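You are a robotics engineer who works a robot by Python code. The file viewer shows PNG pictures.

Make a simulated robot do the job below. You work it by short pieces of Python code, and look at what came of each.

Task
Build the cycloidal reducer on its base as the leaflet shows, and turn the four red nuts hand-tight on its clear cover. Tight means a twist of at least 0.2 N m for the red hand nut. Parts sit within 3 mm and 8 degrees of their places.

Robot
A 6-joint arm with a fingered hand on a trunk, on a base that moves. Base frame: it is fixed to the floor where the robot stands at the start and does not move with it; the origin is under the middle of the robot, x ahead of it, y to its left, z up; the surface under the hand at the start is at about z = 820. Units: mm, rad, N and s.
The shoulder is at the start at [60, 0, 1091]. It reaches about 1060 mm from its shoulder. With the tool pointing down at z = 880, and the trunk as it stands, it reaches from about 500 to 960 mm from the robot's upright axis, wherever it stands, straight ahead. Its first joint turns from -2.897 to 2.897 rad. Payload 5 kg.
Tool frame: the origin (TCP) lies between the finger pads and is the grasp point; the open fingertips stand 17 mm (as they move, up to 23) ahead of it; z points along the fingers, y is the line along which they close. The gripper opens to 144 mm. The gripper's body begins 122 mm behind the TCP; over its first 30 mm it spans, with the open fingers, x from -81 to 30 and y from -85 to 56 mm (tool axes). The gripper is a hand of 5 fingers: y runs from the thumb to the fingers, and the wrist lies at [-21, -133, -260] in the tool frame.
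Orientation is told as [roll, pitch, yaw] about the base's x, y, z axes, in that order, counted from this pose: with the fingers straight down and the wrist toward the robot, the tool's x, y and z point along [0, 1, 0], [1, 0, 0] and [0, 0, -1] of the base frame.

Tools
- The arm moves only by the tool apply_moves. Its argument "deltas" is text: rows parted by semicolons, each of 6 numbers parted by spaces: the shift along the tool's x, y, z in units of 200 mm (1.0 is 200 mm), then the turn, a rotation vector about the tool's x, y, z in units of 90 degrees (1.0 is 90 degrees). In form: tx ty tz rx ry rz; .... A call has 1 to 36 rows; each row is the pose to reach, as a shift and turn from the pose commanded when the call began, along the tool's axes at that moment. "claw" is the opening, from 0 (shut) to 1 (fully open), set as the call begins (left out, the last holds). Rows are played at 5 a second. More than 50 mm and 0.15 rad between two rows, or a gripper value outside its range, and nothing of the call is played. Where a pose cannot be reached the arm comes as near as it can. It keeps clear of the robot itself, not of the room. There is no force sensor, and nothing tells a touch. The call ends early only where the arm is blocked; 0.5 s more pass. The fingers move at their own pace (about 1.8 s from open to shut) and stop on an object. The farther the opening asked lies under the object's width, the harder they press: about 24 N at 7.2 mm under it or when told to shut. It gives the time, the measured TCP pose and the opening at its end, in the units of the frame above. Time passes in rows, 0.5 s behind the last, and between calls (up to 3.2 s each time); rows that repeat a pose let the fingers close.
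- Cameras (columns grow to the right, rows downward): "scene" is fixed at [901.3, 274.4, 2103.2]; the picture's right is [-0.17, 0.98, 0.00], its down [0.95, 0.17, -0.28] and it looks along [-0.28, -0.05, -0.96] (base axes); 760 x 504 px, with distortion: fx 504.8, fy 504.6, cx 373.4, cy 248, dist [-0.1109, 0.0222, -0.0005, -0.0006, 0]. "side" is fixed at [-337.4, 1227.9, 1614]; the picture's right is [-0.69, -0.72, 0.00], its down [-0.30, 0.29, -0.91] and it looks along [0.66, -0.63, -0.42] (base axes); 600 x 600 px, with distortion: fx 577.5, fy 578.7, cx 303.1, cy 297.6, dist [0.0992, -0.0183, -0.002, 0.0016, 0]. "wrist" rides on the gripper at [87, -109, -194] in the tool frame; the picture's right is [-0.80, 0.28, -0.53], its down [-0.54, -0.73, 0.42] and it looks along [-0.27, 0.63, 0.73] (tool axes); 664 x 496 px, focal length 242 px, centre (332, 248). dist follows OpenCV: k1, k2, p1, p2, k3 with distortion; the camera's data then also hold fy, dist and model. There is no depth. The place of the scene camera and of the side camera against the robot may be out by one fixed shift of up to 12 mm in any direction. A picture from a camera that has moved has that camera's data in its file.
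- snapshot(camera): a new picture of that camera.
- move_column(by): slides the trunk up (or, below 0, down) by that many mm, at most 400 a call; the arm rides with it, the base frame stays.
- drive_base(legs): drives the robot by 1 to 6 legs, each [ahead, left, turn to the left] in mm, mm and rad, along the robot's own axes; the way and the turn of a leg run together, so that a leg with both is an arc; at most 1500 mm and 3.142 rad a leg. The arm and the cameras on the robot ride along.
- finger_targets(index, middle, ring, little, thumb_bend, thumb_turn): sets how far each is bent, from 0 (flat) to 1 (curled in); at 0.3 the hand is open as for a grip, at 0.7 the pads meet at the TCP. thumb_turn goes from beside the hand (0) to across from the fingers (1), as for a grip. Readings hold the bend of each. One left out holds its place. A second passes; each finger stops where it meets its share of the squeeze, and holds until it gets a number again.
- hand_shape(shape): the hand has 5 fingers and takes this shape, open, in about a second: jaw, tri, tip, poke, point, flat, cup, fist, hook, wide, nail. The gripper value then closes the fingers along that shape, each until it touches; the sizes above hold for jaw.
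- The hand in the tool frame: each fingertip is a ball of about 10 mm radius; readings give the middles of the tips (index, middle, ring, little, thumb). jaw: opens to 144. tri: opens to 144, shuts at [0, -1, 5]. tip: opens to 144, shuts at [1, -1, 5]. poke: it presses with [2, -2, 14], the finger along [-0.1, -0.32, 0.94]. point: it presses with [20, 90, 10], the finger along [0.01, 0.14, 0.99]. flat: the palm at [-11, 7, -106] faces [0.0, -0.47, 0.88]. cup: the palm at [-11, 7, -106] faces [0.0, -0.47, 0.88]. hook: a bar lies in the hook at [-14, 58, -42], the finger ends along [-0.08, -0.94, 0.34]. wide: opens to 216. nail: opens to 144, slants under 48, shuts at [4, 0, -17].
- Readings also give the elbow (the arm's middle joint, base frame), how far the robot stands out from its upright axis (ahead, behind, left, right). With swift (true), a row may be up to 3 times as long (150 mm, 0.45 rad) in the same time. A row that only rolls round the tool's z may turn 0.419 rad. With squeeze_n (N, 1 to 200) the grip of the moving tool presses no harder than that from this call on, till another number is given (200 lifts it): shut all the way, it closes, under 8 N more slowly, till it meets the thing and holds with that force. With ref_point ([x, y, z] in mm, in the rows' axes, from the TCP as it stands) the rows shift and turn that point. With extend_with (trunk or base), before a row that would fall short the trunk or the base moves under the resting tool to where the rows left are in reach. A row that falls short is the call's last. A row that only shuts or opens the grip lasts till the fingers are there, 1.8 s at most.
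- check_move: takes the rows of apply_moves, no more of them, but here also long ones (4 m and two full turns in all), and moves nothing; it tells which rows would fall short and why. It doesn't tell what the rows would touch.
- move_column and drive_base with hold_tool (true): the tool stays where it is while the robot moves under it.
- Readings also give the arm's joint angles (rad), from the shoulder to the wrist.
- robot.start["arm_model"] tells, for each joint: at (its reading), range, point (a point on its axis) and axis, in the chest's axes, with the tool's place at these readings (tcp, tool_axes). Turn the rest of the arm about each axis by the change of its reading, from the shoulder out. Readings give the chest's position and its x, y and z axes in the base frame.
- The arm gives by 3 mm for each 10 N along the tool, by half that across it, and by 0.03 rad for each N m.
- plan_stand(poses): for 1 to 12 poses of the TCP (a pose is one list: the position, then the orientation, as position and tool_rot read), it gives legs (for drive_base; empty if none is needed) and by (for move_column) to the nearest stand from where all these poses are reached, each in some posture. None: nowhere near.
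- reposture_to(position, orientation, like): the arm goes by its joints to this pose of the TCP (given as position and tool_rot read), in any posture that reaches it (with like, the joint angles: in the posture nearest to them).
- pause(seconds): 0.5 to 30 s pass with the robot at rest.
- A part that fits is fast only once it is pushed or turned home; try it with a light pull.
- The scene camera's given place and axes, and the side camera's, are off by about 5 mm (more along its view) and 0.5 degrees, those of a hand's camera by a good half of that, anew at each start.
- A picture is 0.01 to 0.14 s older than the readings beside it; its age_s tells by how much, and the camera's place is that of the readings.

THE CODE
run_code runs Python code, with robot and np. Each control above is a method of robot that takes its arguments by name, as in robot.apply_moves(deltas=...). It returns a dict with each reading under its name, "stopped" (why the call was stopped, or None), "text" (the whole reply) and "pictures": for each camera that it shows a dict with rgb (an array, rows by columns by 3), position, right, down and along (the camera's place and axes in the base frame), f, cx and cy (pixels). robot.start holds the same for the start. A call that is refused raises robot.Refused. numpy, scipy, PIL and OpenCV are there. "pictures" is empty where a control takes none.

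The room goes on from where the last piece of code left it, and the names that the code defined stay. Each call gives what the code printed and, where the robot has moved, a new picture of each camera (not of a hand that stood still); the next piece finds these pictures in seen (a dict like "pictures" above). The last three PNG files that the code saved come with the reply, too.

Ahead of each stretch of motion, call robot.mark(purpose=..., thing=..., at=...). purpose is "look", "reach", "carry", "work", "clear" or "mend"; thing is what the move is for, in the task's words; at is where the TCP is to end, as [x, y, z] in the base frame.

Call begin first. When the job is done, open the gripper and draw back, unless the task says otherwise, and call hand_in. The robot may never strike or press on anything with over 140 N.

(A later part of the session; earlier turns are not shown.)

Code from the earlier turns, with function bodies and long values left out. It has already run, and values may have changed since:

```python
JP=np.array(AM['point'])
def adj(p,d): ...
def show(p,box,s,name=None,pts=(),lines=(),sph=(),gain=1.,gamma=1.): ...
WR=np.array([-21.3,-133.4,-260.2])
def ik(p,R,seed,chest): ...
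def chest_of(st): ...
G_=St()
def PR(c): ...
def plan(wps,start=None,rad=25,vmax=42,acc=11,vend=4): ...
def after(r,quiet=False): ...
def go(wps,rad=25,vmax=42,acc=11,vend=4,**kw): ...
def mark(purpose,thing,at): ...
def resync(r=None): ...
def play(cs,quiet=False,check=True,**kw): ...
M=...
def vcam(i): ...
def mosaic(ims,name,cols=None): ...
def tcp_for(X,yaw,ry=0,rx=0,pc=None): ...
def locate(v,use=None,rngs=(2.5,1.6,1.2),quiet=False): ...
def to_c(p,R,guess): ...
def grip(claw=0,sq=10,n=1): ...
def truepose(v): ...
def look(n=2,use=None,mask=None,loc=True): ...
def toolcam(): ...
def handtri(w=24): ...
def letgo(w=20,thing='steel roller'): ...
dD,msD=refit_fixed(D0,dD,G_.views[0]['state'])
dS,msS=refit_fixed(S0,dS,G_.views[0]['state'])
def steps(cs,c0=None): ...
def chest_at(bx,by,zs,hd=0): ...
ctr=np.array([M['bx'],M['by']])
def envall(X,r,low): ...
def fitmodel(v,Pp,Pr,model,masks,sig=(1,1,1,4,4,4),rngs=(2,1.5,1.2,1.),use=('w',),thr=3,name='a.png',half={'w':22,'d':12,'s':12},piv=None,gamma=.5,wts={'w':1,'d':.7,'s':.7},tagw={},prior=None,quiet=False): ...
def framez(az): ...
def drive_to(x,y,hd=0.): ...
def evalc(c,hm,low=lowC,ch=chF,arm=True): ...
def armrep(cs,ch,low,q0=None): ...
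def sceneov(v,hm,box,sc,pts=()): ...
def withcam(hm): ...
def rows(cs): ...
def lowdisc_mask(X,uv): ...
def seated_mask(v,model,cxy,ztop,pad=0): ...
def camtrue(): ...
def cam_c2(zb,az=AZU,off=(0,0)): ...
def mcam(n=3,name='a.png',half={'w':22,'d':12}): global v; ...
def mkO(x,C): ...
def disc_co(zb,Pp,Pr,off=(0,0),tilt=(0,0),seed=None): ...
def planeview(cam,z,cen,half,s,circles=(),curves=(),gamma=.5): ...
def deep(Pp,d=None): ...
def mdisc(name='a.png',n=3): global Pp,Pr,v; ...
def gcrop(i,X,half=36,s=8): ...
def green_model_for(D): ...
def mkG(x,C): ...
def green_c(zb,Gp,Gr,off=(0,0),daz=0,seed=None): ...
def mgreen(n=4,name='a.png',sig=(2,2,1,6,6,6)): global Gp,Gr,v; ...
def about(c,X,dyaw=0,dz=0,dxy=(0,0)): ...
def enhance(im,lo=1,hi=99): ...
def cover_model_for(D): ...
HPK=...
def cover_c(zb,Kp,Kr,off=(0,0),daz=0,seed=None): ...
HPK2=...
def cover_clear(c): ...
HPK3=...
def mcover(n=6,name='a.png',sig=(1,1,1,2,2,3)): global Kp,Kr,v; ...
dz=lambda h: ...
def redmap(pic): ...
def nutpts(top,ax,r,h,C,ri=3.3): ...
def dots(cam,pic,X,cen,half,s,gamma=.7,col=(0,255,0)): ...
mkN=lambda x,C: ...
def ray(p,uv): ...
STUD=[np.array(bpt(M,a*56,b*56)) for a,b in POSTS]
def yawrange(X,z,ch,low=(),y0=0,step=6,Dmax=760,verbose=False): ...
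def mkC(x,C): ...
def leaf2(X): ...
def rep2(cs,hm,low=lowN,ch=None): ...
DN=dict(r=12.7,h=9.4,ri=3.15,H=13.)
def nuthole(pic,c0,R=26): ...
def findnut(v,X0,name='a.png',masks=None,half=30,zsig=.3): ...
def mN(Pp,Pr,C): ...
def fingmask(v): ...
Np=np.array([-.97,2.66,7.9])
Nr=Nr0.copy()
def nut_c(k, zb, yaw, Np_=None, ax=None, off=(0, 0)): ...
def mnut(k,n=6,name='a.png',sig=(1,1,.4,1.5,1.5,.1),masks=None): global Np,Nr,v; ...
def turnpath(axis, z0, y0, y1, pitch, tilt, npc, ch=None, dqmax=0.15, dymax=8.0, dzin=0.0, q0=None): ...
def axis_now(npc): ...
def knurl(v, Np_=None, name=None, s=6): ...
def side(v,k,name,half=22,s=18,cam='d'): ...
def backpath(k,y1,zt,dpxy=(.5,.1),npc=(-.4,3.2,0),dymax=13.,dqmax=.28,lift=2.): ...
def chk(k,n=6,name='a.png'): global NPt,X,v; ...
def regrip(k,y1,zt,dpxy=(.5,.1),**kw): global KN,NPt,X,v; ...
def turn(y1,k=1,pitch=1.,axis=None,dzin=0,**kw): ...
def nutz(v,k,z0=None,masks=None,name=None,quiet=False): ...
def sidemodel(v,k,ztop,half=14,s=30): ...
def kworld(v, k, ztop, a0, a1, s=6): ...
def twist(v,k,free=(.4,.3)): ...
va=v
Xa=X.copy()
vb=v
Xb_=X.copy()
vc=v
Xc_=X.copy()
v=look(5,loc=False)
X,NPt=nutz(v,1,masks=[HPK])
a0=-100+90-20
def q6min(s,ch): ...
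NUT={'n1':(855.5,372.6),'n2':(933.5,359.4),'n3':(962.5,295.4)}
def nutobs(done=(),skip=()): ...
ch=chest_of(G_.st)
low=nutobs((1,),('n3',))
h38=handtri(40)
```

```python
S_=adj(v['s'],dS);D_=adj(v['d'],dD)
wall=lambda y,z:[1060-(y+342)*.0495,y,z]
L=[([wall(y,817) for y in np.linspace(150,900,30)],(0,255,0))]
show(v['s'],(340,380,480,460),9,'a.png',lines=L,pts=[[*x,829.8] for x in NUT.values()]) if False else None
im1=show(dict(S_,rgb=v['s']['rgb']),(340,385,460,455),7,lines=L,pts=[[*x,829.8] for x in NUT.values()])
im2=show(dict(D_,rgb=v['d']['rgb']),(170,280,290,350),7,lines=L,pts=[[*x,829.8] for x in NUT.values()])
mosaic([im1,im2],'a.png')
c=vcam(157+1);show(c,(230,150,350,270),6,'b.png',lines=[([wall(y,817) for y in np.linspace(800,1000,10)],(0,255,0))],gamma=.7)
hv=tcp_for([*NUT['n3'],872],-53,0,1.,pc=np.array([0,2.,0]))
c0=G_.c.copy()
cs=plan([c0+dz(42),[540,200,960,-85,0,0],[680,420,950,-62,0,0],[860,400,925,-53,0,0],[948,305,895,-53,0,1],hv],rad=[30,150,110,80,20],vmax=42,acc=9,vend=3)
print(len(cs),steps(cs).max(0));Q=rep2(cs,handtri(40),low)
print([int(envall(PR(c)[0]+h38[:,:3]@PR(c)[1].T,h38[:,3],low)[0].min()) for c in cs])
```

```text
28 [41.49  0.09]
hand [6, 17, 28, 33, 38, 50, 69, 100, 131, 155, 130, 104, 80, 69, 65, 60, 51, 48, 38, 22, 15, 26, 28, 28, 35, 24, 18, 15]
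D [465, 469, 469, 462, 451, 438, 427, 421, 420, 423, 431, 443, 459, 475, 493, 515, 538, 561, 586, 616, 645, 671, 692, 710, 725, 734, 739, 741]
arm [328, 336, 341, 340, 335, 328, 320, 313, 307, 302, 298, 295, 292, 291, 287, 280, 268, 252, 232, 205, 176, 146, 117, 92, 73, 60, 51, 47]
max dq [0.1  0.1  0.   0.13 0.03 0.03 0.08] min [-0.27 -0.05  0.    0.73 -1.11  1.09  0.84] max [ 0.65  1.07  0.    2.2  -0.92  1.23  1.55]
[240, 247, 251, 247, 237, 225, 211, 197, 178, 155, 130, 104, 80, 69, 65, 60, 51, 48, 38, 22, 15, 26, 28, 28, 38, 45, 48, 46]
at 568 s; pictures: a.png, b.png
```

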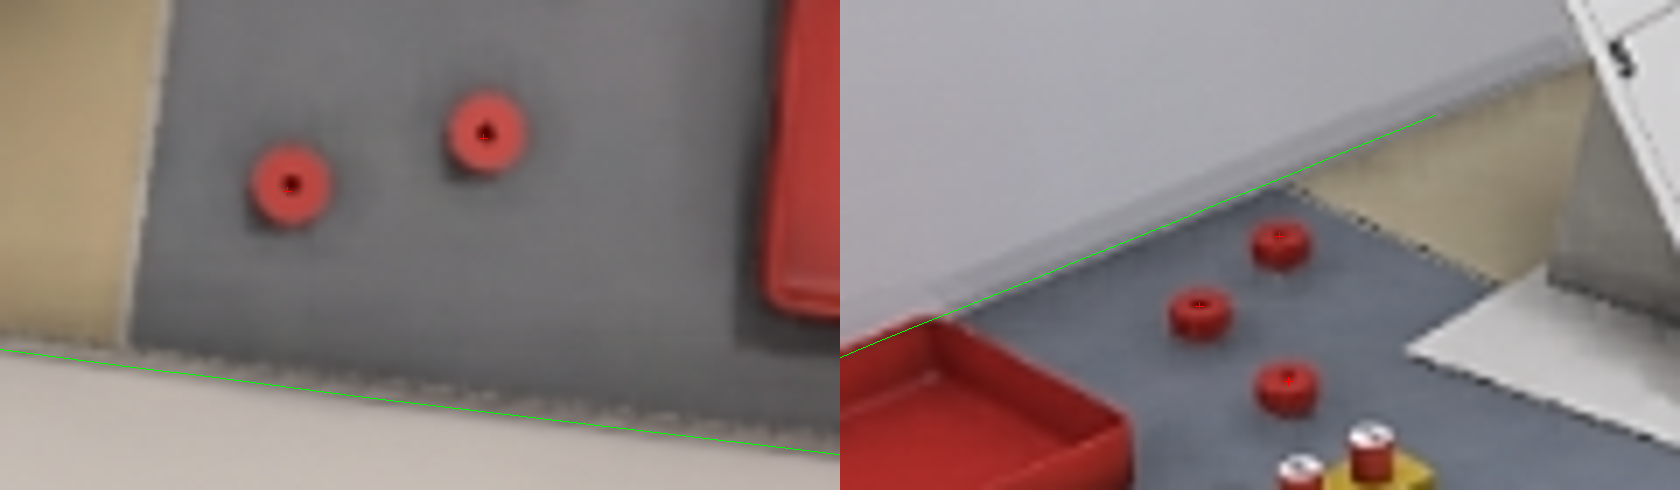

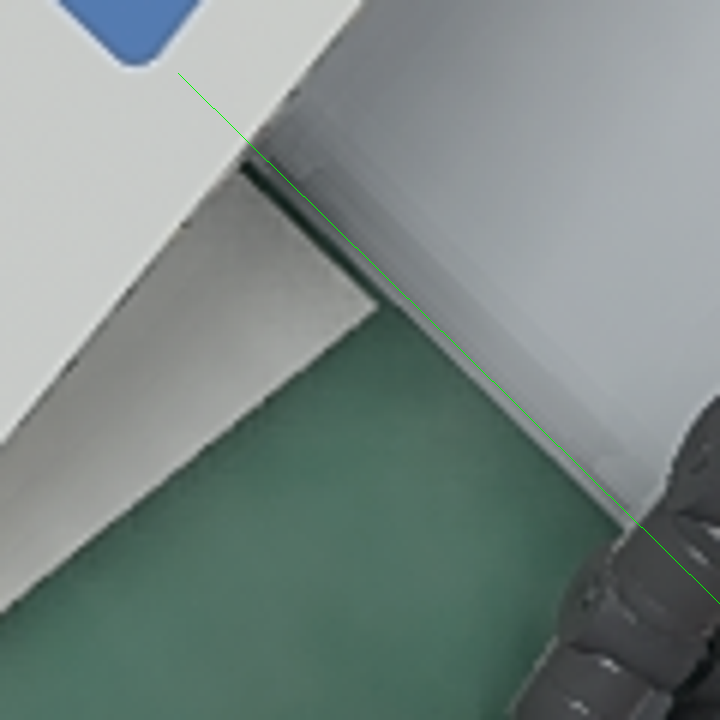

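```python
cs=plan([c0+dz(42),[540,200,960,-85,0,0],[680,455,945,-62,0,0],[885,445,915,-54,0,0],[952,318,888,-53,0,1],hv],rad=[30,150,110,70,20],vmax=42,acc=9,vend=3)
print(len(cs),steps(cs).max(0));Q=rep2(cs,handtri(40),low)
e_=[int(envall(PR(c)[0]+h38[:,:3]@PR(c)[1].T,h38[:,3],low)[0].min()) for c in cs];print(e_);assert min(e_)>=33
mark('reach','red nut',[*NUT['n3'],838])
play(cs,claw=37/144)
v=look(6,loc=False);xn=findnut(v,[*NUT['n3'],830.2])
```

```text
30 [41.44  0.09]
hand [6, 17, 28, 33, 38, 50, 70, 101, 132, 156, 132, 107, 86, 80, 82, 83, 81, 83, 82, 71, 59, 53, 47, 41, 44, 38, 28, 21, 17, 15]
D [465, 469, 469, 462, 451, 438, 427, 421, 419, 422, 429, 440, 455, 471, 489, 509, 531, 556, 583, 610, 639, 664, 685, 700, 712, 722, 731, 737, 740, 741]
arm [328, 336, 341, 340, 334, 327, 320, 313, 307, 303, 300, 298, 298, 299, 301, 299, 293, 283, 267, 249, 229, 209, 185, 158, 126, 99, 79, 63, 53, 47]
max dq [0.1  0.09 0.   0.13 0.03 0.03 0.07] min [-0.33 -0.05  0.    0.73 -1.11  1.09  0.84] max [ 0.65  1.07  0.    2.2  -0.92  1.26  1.55]
[240, 247, 251, 247, 237, 224, 211, 196, 178, 156, 132, 107, 86, 80, 82, 83, 81, 83, 82, 73, 64, 62, 64, 66, 58, 50, 51, 52, 50, 46]
t 575.1 v 203 cmd [961.3  297.   872.03 -53.     0.     1.  ] err [ 0.   -0.3  -0.53] [-0.23 -0.03 -0.05] w 35.1 stop None q [-0.016, 1.056, 0.0, 0.745, -0.923, 1.197, 0.848] chest [71.1, 374.5, 1051.6]
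fit [961.69 297.11 830.19  12.56   9.37] med 0.3 [55]
nut in tool [ 0.13  0.06 41.65] true-cmd [ 0.66 -0.37 -0.19  0.   -0.07 -0.18]
at 575 s; pictures: scene, wrist, side, a.png
```

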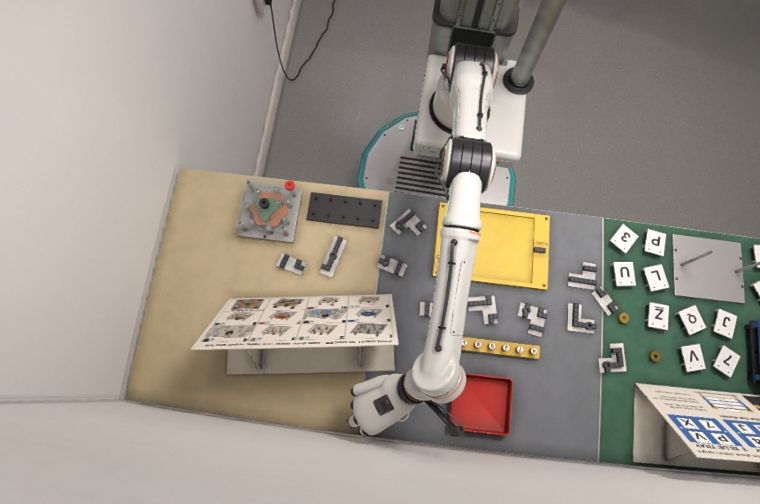

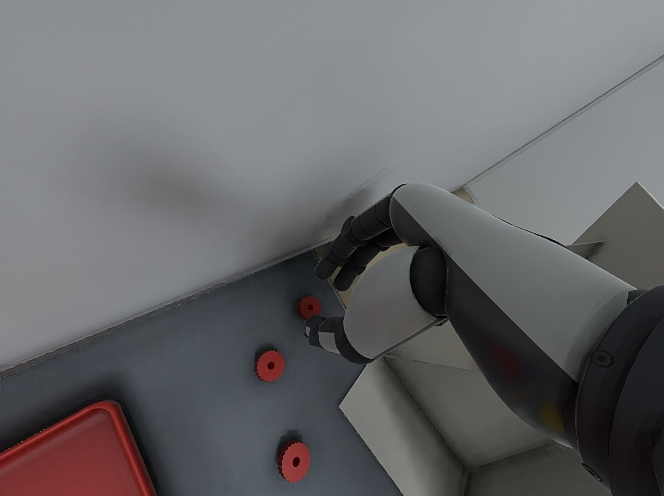

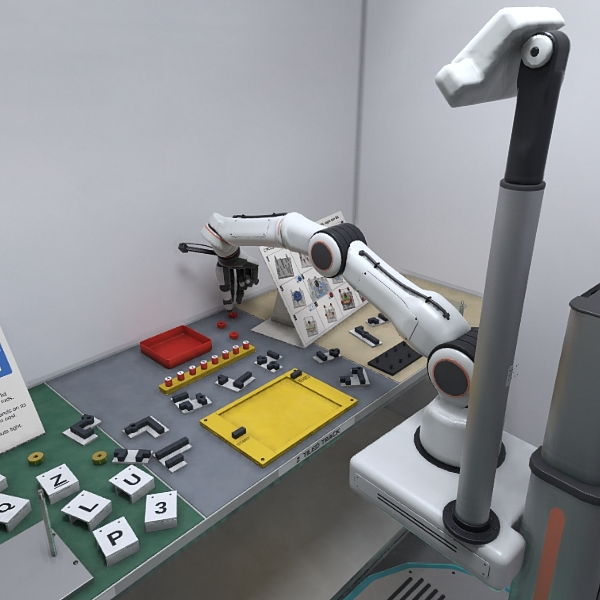

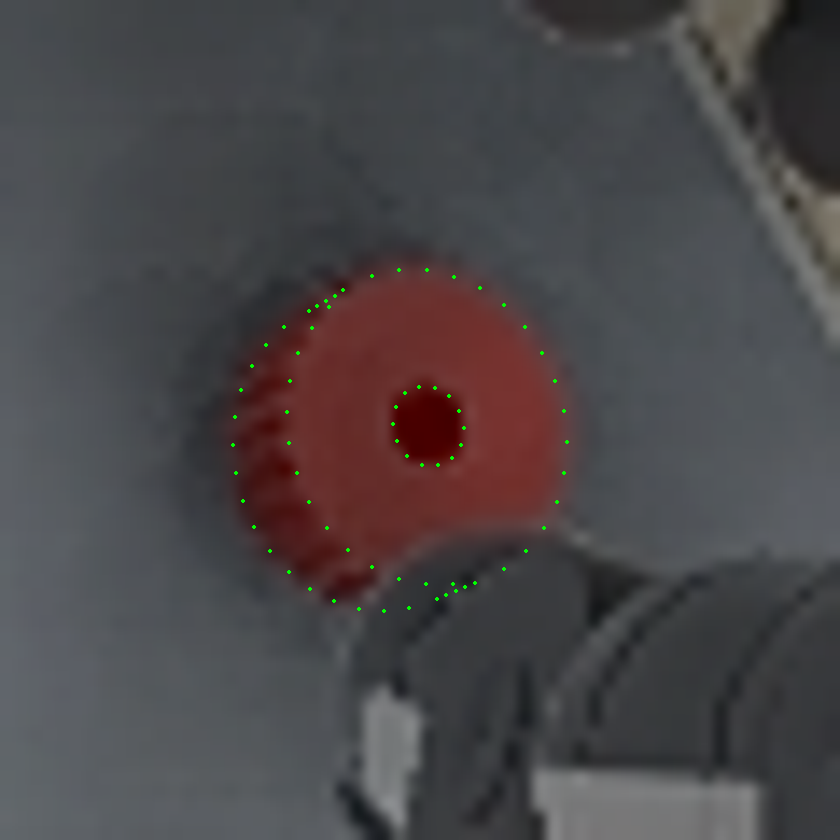

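```python
for k in ('n1','n2'):
    x_=findnut(v,[*NUT[k],830.2],name='b.png',masks=[]);NUT[k]=tuple(x_[:2])
def picknut(xn,yaw):
    global v,Np,Nr
    cg=tcp_for(xn[:3],yaw,0,1.5,pc=np.array([-.4,1.8,7.8]));p,R=truepose(v);off=to_c(p,R,G_.c)-G_.c;cg[:2]-=off[:2]*.7;cg[2]-=off[2]*.5-.2
    mark('reach','red nut',cg);go([cg],vmax=12,acc=5,vend=2)
    v=look(5,loc=False);x2=findnut(v,xn[:3],name='b.png');p,R=truepose(v);t=R.T@(x2[:3]-p)
    if abs(t[0]+.4)>2.2 or abs(t[1]-1.8)>2.5 or t[2]>8.7: print('needs a correction');return None
    grip(0,10,2)
    v=look(6,loc=False);x3=findnut(v,x2[:3],masks=[HPK2]);p,R=truepose(v);Np=R.T@(x3[:3]-p);Nr=R.T@framez(0);print(G_.st['fingertips']);return x3
x3=picknut(xn,-53)
```

```text
fit [855.99 374.22 830.21  12.62   9.49] med 0.36 [69]
nut in tool [ -37.87 -125.13   43.48] true-cmd [ 0.66 -0.37 -0.19  0.   -0.07 -0.18]
fit [932.69 361.21 830.2   12.66   9.33] med 0.24 [66]
nut in tool [ 15.55 -68.58  42.61] true-cmd [ 0.66 -0.37 -0.19  0.   -0.07 -0.18]
t 576.4 v 204 cmd [960.59 298.88 838.33 -53.     0.     1.5 ] err [-0.39 -0.18  0.07] [-0.16 -0.19  0.  ] w 35.1 stop None q [-0.016, 1.086, 0.0, 0.77, -0.916, 1.143, 0.899] chest [71.1, 374.6, 1051.7]
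fit [961.12 297.14 830.19  12.88   9.35] med 0.35 [57]
nut in tool [-0.93  1.75  8.03] true-cmd [ 0.31  0.07 -0.08  0.06  0.1  -0.24]
t 578.3 v 205 cmd [960.59 298.88 838.33 -53.     0.     1.5 ] err [-0.19  0.32  0.07] [-0.2  -0.22  0.06] w 15.2 stop None q [-0.016, 1.086, 0.0, 0.771, -0.918, 1.143, 0.901] chest [71.1, 374.6, 1051.6]
[11.6, 14.6, 6.3] [0.1, -20.6, 4.0]
fit [960.26 296.53 830.19  12.75   9.59] med 0.32 [35]
nut in tool [-2.3   1.94  8.62] true-cmd [ 0.43  0.43  0.52  0.03  0.12 -0.31]
[[11.6, 14.6, 6.3], [-13.4, 18.8, 5.2], [-34.6, -8.7, -88.6], [-51.1, -8.9, -96.3], [0.1, -20.6, 4.0]]
at 578 s; pictures: scene, wrist, side, b.png, a.png
```

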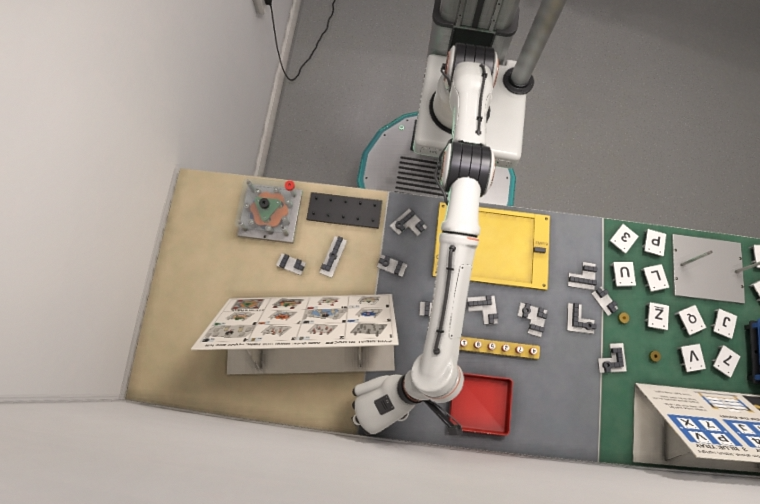

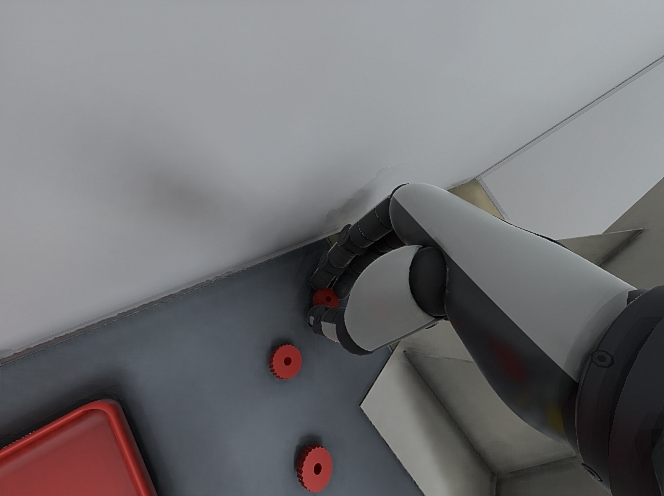

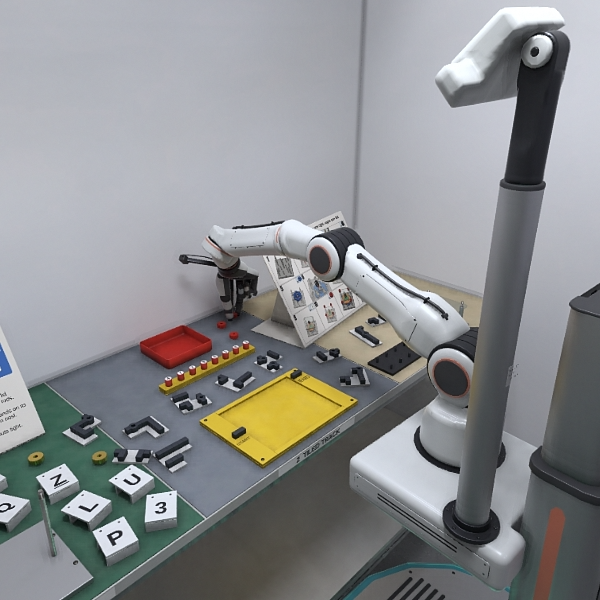

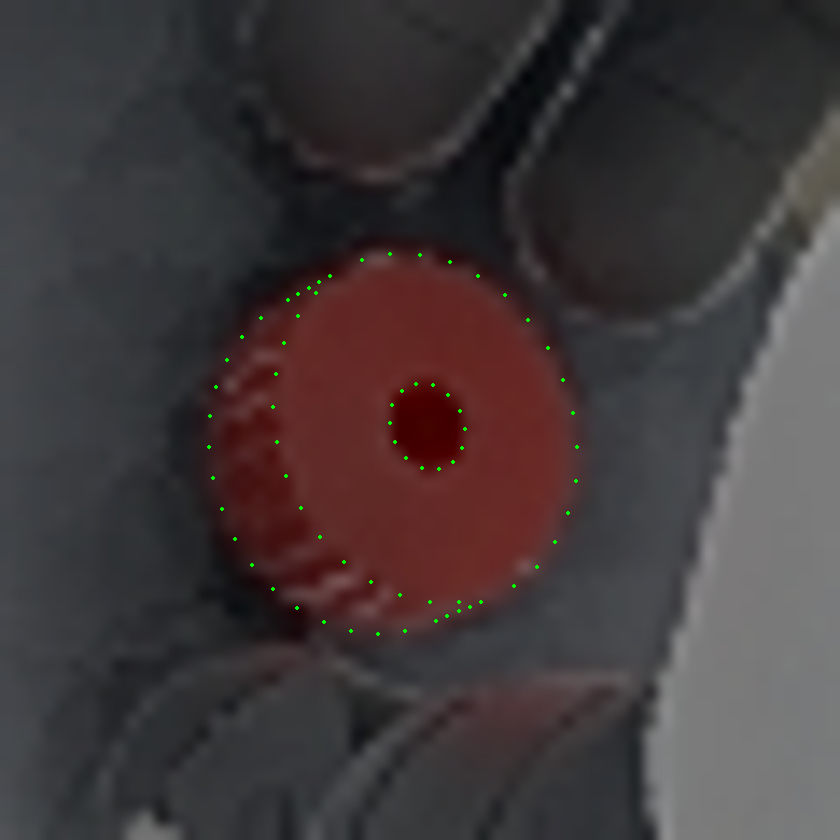

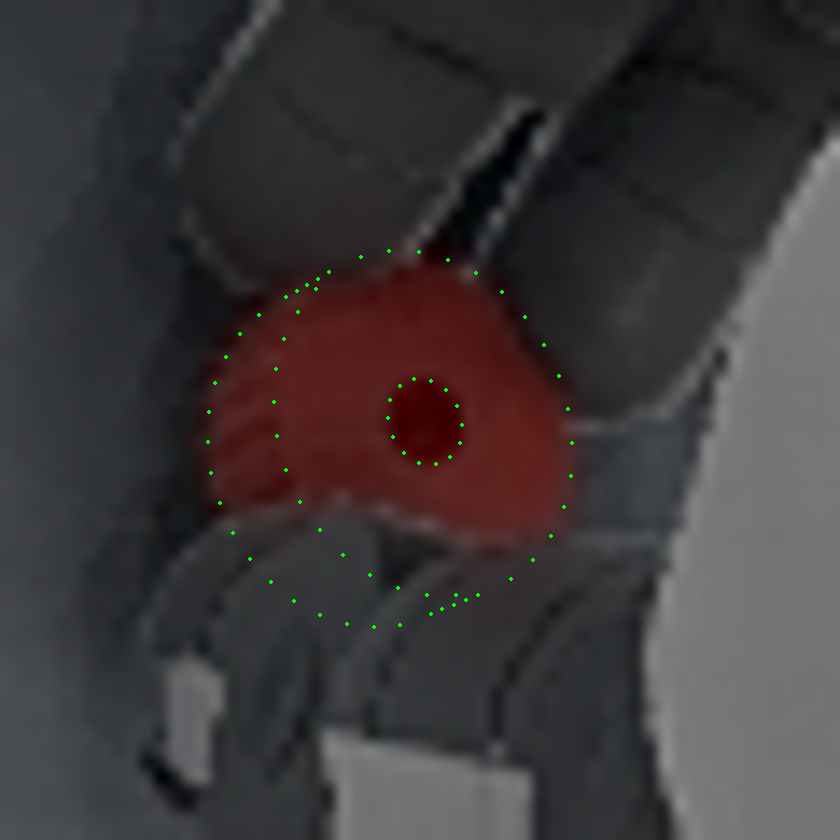

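```python
def onray(P,z): C=toolcam()['position'];return C+(P-C)*(z-C[2])/(P[2]-C[2])
Np=onray(Np,7.7);print(Np,Nr[:,2])
mark('carry','red nut',[*STUD[3],M['bz']+84])
c0=G_.c.copy();sh_=np.array([-.1,.15,1,0,0,0]);play([c0+dz(3),c0+dz(9),c0+sh_*17,c0+sh_*26])
v=look(6,loc=False)
Np,Nr_=fitmodel(v,Np,Nr,mN,{'w':[HPK2]},sig=(1,1,.4,3,3,.1),rngs=(1.5,1.2,1.),half={'w':24},thr=2,gamma=.6);print(Np,np.degrees(Nr_[:2,2]))
low=nutobs((1,),('n3',));h18=handtri(18)
BS=np.array([76.,215.]);bx,by,_=G_.st['robot x, y, heading'];sft=np.r_[BS-[bx,by],-50,0,0,0]
cE=nut_c(3,100,72)-sft;print(cE,sft)
cs=plan([[950,322,890,-53,0,1.3],[885,445,920,-52,0,1.3],[670,465,950,-25,0,1.3],[575,250,1000,30,0,1.3],cE],rad=[20,70,110,100],vmax=38,acc=8,vend=3)
print(len(cs),steps(cs).max(0));Q=rep2(cs,h18,low);print([int(envall(PR(c)[0]+h18[:,:3]@PR(c)[1].T,h18[:,3],low)[0].min()) for c in cs]);print(Q[:,5])
```

```text
[-1.89  1.43  7.7 ] [-0.    0.02  1.  ]
t 579.6 v 206 cmd [957.99 302.78 864.33 -53.     0.     1.5 ] err [ 0.11 -0.78 -1.13] [-0.15 -0.11  0.  ] w 15.1 stop None q [-0.021, 1.051, 0.0, 0.773, -0.918, 1.18, 0.869] chest [71.2, 374.6, 1051.6]
fit x [-0.07 -0.01  0.03  0.04  0.96 -0.  ] sd [0.19 0.26 0.38 1.87 1.16 0.1 ] n [39] cost 0.06
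[-1.96  1.42  7.73] [0.84 1.15]
[557.46  22.07 998.93  72.     0.12   1.19] [   7.1 -162.   -50.     0.     0.     0. ]
31 [37.74  0.11]
hand [19, 23, 30, 41, 47, 48, 53, 58, 60, 67, 76, 81, 85, 87, 87, 86, 84, 87, 94, 105, 117, 128, 138, 145, 138, 117, 104, 97, 92, 89, 88]
D [736, 734, 728, 718, 707, 693, 673, 645, 610, 569, 531, 497, 469, 447, 429, 418, 412, 412, 418, 429, 445, 467, 493, 524, 557, 587, 613, 633, 648, 659, 664]
arm [53, 66, 85, 107, 136, 164, 187, 207, 225, 247, 269, 287, 301, 311, 318, 323, 328, 334, 343, 352, 361, 367, 370, 370, 360, 323, 294, 271, 254, 242, 237]
max dq [0.11 0.12 0.   0.16 0.31 0.15 0.47] min [-0.26 -0.14  0.    0.78 -0.98  0.49 -2.86] max [0.87 1.04 0.   2.22 0.44 2.05 1.13]
[50, 53, 49, 50, 59, 64, 63, 60, 60, 67, 76, 81, 85, 87, 87, 86, 84, 87, 94, 105, 117, 128, 138, 145, 152, 158, 164, 168, 172, 175, 176]
[1.19 1.21 1.21 1.21 1.21 1.21 1.17 1.11 1.02 0.93 0.85 0.76 0.68 0.6  0.53 0.49 0.49 0.56 0.68 0.82 0.97 1.12 1.27 1.41 1.55 1.68 1.8  1.89 1.97 2.02 2.05]
at 580 s; pictures: scene, wrist, side, a.png
```

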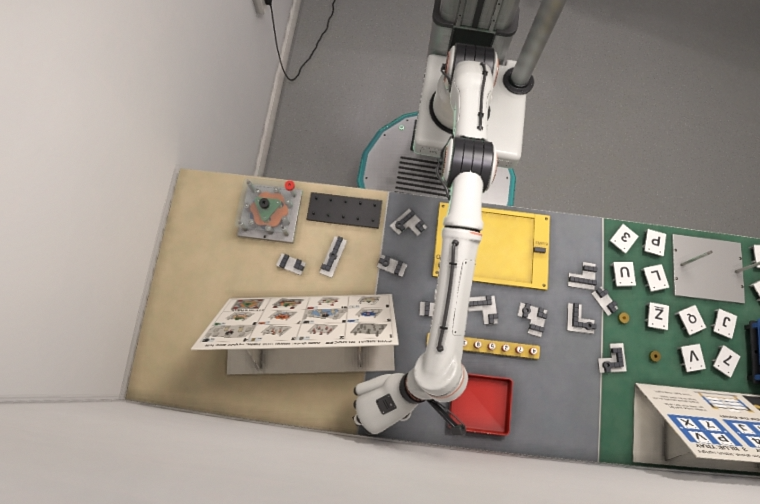

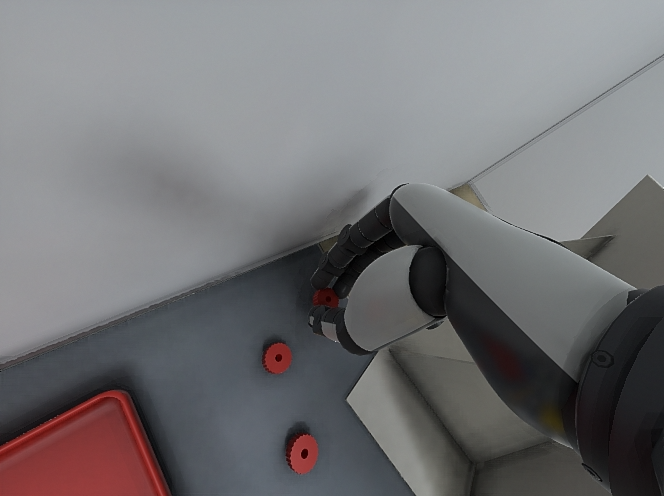

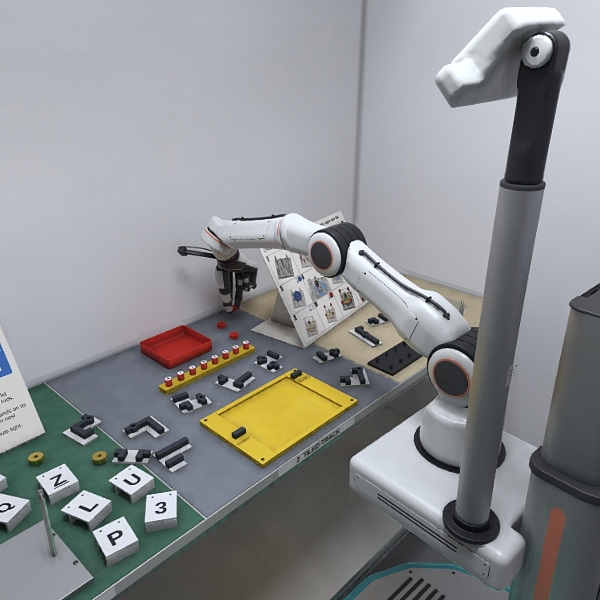

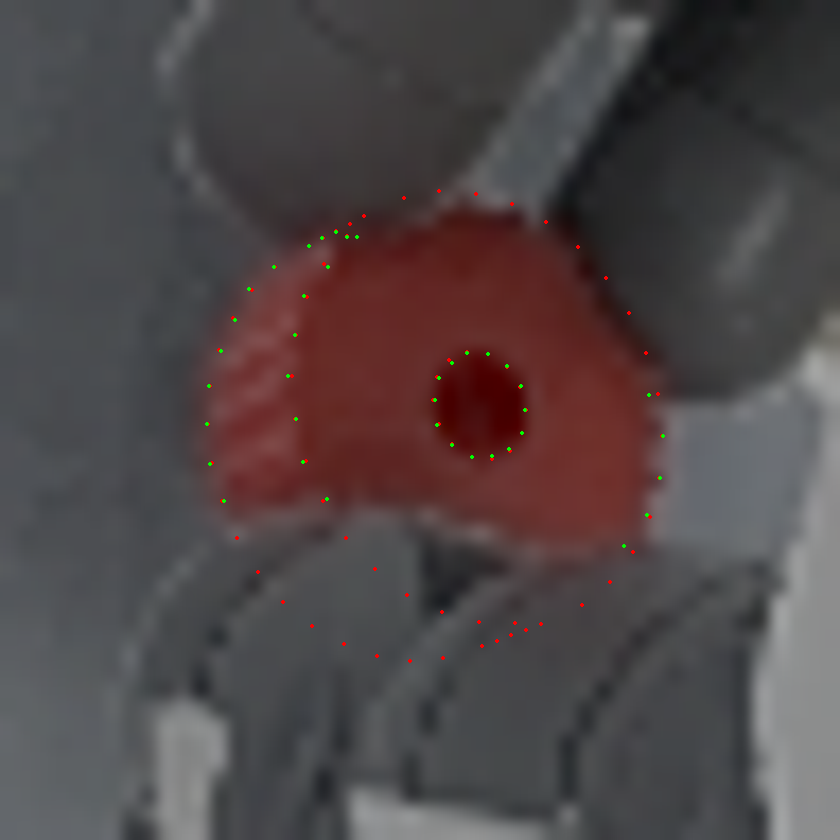

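```python
def retime(cs,dq=.27,ch=None):
    ch=ch or chest_of(G_.st);P=np.vstack([G_.c,cs]);q=np.array(G_.st['joint angles'],float);Q=[]
    for c in P: q,e=ik(*PR(c),q,ch);Q.append(q)
    w=np.maximum(1,np.abs(np.diff(Q,axis=0)).max(1)/dq);w=np.maximum(w,np.convolve(np.r_[1,w,1],[.3,.4,.3],'valid'));t=np.r_[0,np.cumsum(w)];n=int(np.ceil(t[-1]-.2));tt=np.linspace(0,t[-1],n+1)[1:]
    from scipy.interpolate import PchipInterpolator
    return list(PchipInterpolator(t,P)(tt))
cs2=retime(cs,.29);print(len(cs2),steps(cs2).max(0));Q=armrep(cs2,chest_of(G_.st),low);assert len(cs2)<=36
play(cs2)
drive_to(*BS)
r=robot.move_column(by=-48.);after(r,True);resync(r);print(G_.c,r['chest position'],r['joint angles'])
v=look(6,loc=False);v['mask']=[HPK3];locate(v,rngs=(4,2.5,1.6,1.2));Xb=mnut(3)
```

```text
33 [37.45  0.11]
arm [53, 65, 84, 107, 135, 163, 186, 206, 224, 245, 267, 286, 300, 310, 317, 322, 325, 327, 332, 337, 344, 353, 361, 367, 370, 370, 358, 322, 293, 270, 253, 242, 237]
max dq [0.1  0.12 0.   0.16 0.2  0.15 0.29] min [-0.26 -0.14  0.    0.78 -0.98  0.48 -2.86] max [0.87 1.04 0.   2.22 0.43 2.05 1.13]
t 587.3 v 207 cmd [557.46  22.07 998.93  72.     0.12   1.19] err [ 0.64  0.43 -1.23] [-0.09  0.14 -0.1 ] w 14.1 stop None q [0.866, 0.569, 0.0, 1.258, -0.164, 2.042, -2.848] chest [69.4, 374.4, 1051.0]
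drove [76.6, 215.4, -0.002] [77.3, 212.6, 1051.1] None [ 564.1  -140.2   997.6    71.91    0.23    1.32]
[ 563.2  -140.3   949.     71.91    0.23    1.32] [77.6, 211.7, 1003.9] [0.866, 0.571, 0.0, 1.258, -0.164, 2.042, -2.848]
locate n 502 med 0.15 dp [1.29 0.32 0.84] [-0.06  0.04  0.02]
fit x [-0.24 -0.25  0.11  1.05 -0.31  0.  ] sd [0.18 0.25 0.38 1.26 0.98 0.1 ] n [37] cost 0.14
locate n 501 med 0.15 dp [1.29 0.32 0.84] [-0.06  0.04  0.02]
Np [-2.2   1.17  7.84] fit axis [-0.43  0.15] bottom-stud [ 0.86 -1.32] top-stud [ 0.91 -1.29] zb 101.5 tilt [-0.21 -0.11] true-cmd [ 2.15 -0.59  1.53  0.01  0.06  0.05]
at 590 s; pictures: scene, wrist, side, a.png
```

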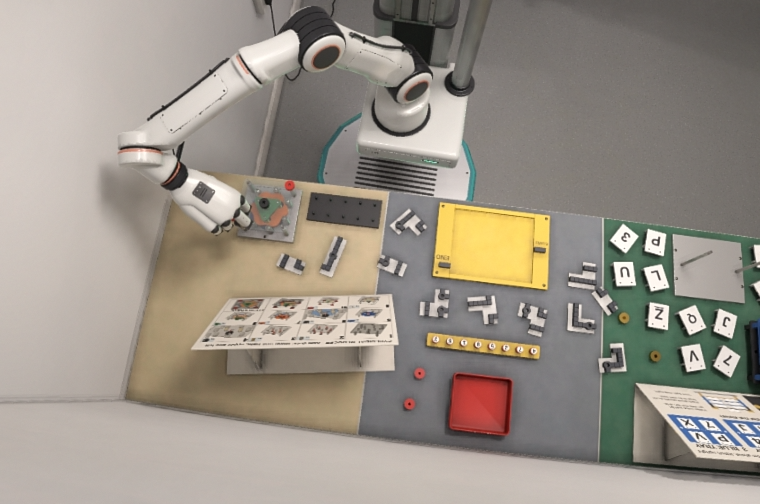

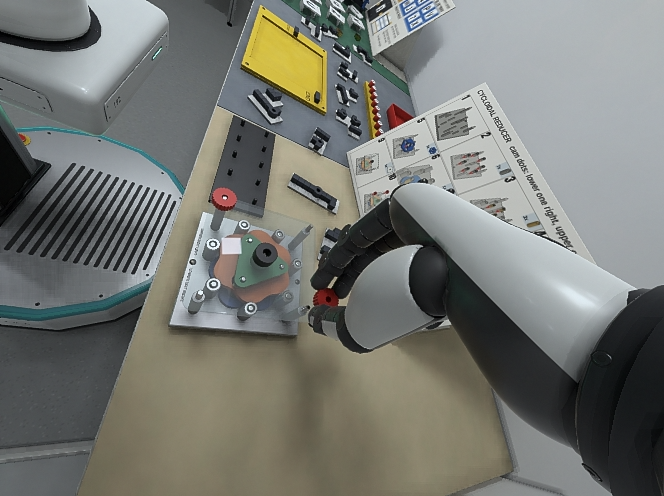

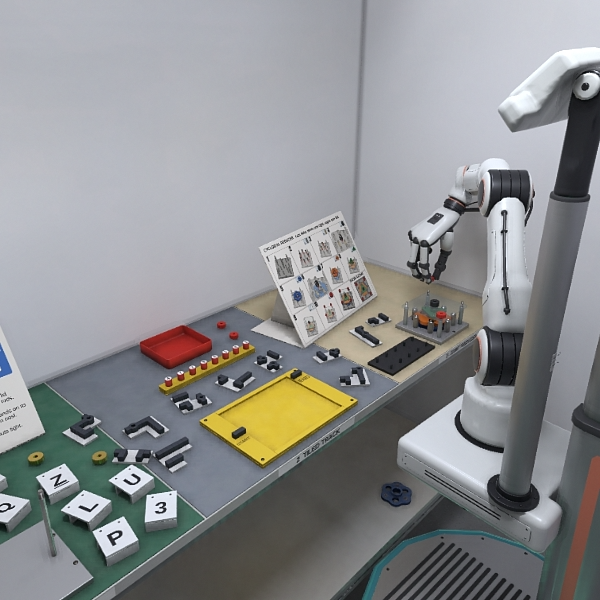

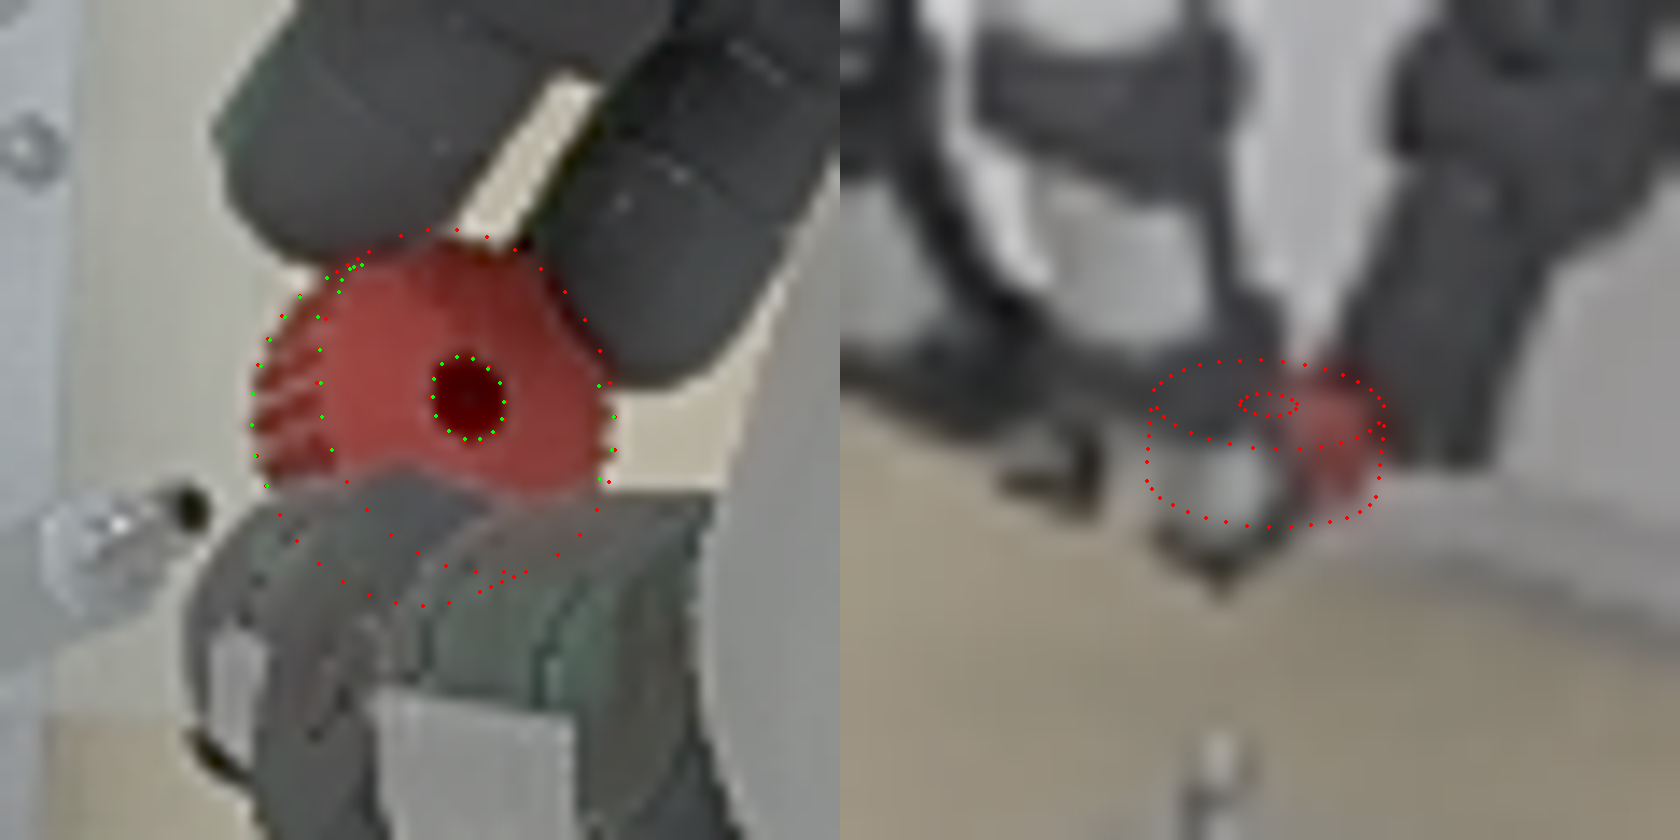

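```python
def nutbottom(v):
    p,R=truepose(v);return p+R@Np+R@Nr[:,2]*DN['H']
Np=onray(Np,7.4);Xb=nutbottom(v)
d=np.r_[STUD[3]-Xb[:2],M['bz']+72.8-Xb[2],0,0,0];print(d)
go([G_.c+d*[1,1,.6,0,0,0],G_.c+d],vmax=11,acc=4,vend=2,rad=5)
Xb=mnut(3,sig=(1,1,.15,1.5,1.5,.1))
```

```text
[ -0.61   1.48 -29.13   0.     0.     0.  ]
t 591.5 v 209 cmd [ 562.59 -138.82  919.87   71.91    0.23    1.32] err [1.81 1.12 1.33] [ 0.05  0.16 -0.12] w 13.0 stop None q [0.866, 0.583, 0.0, 1.309, -0.122, 1.962, -2.836] chest [77.7, 211.6, 1003.9]
fit x [ 0.    0.11  0.01  1.16 -0.01  0.  ] sd [0.12 0.16 0.15 1.24 0.94 0.1 ] n [38] cost 0.11
locate n 469 med 0.15 dp [ 0.25 -0.06  0.23] [-0.03  0.07  0.1 ]
Np [-2.    1.03  7.41] fit axis [-0.13  0.03] bottom-stud [-0.33  0.74] top-stud [-0.25  0.74] zb 73.2 tilt [-0.34 -0.03] true-cmd [1.84 0.02 1.91 0.01 0.21 0.  ]
at 591 s; pictures: scene, wrist, side, a.png
```

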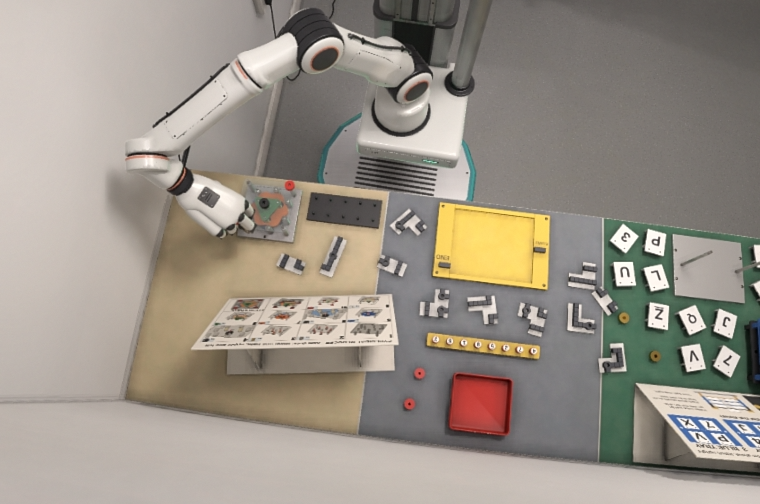

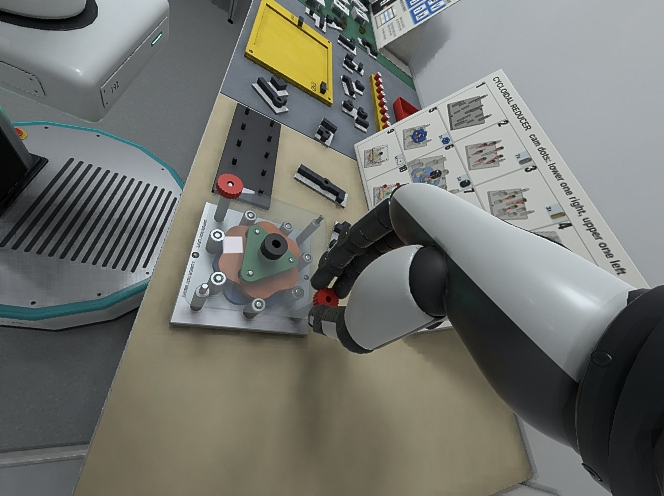

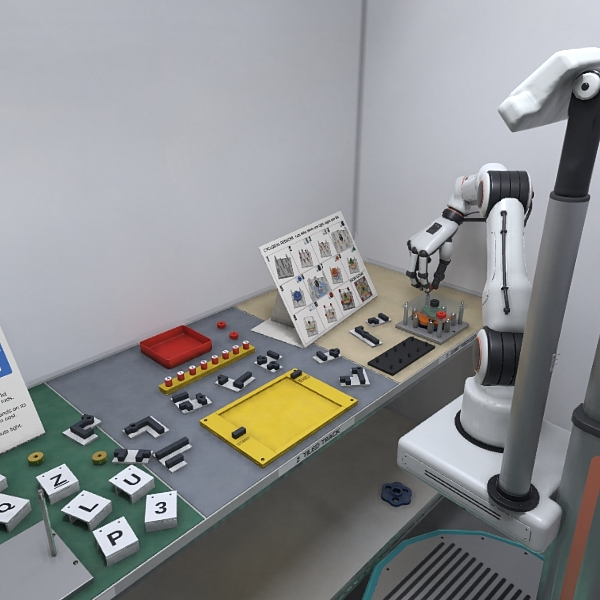

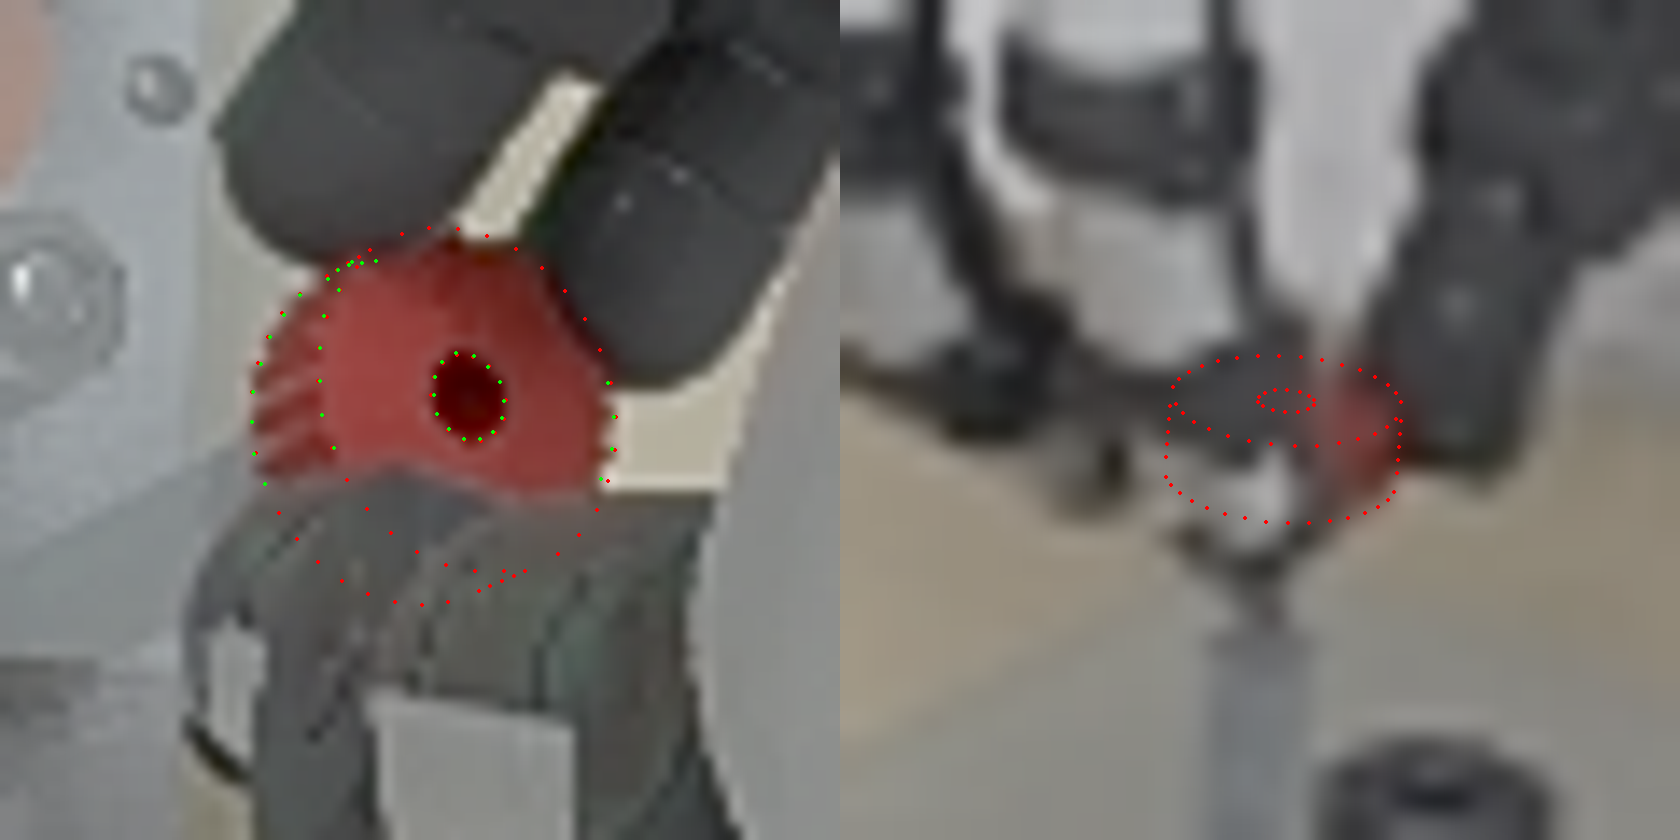

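```python
c0=G_.c.copy();d=np.r_[(STUD[3]-Xb[:2])*.9,0,0,0,0]
play([c0+d+dz(-1.3),c0+d+dz(-2.7),c0+d+dz(-4.1),c0+d+dz(-5.5)])
Xb=mnut(3,sig=(1,1,.3,1.5,1.5,.1));X,NPt=nutz(v,3,Xb[2]+13)
```

```text
t 592.4 v 210 cmd [ 562.89 -139.49  914.37   71.91    0.23    1.32] err [0.61 0.19 0.33] [ 0.05  0.16 -0.  ] w 13.0 stop None q [0.866, 0.588, 0.0, 1.314, -0.115, 1.948, -2.836] chest [77.7, 211.7, 1003.9]
fit x [-0.    0.08  0.06  1.23 -0.13  0.  ] sd [0.16 0.21 0.29 1.26 0.96 0.1 ] n [37] cost 0.13
locate n 468 med 0.17 dp [0.66 0.07 0.75] [-0.02  0.06  0.03]
Np [-2.    1.11  7.47] fit axis [-0.25 -0.04] bottom-stud [-0.01 -0.28] top-stud [ 0.05 -0.27] zb 67.5 tilt [-0.27 -0.06] true-cmd [ 1.82 -0.4   1.81  0.01  0.13  0.01]
fit [ 567.25 -139.46  907.9 ] med 0.3 [37]
v 211 yaw 72 nut top 80.18 miss [ 0.19 -0.3 ] in tool [-2.14  1.14  7.8 ] true-cmd [ 1.82 -0.4   1.81  0.01  0.13  0.01]
at 592 s; pictures: scene, wrist, side, a.png
```

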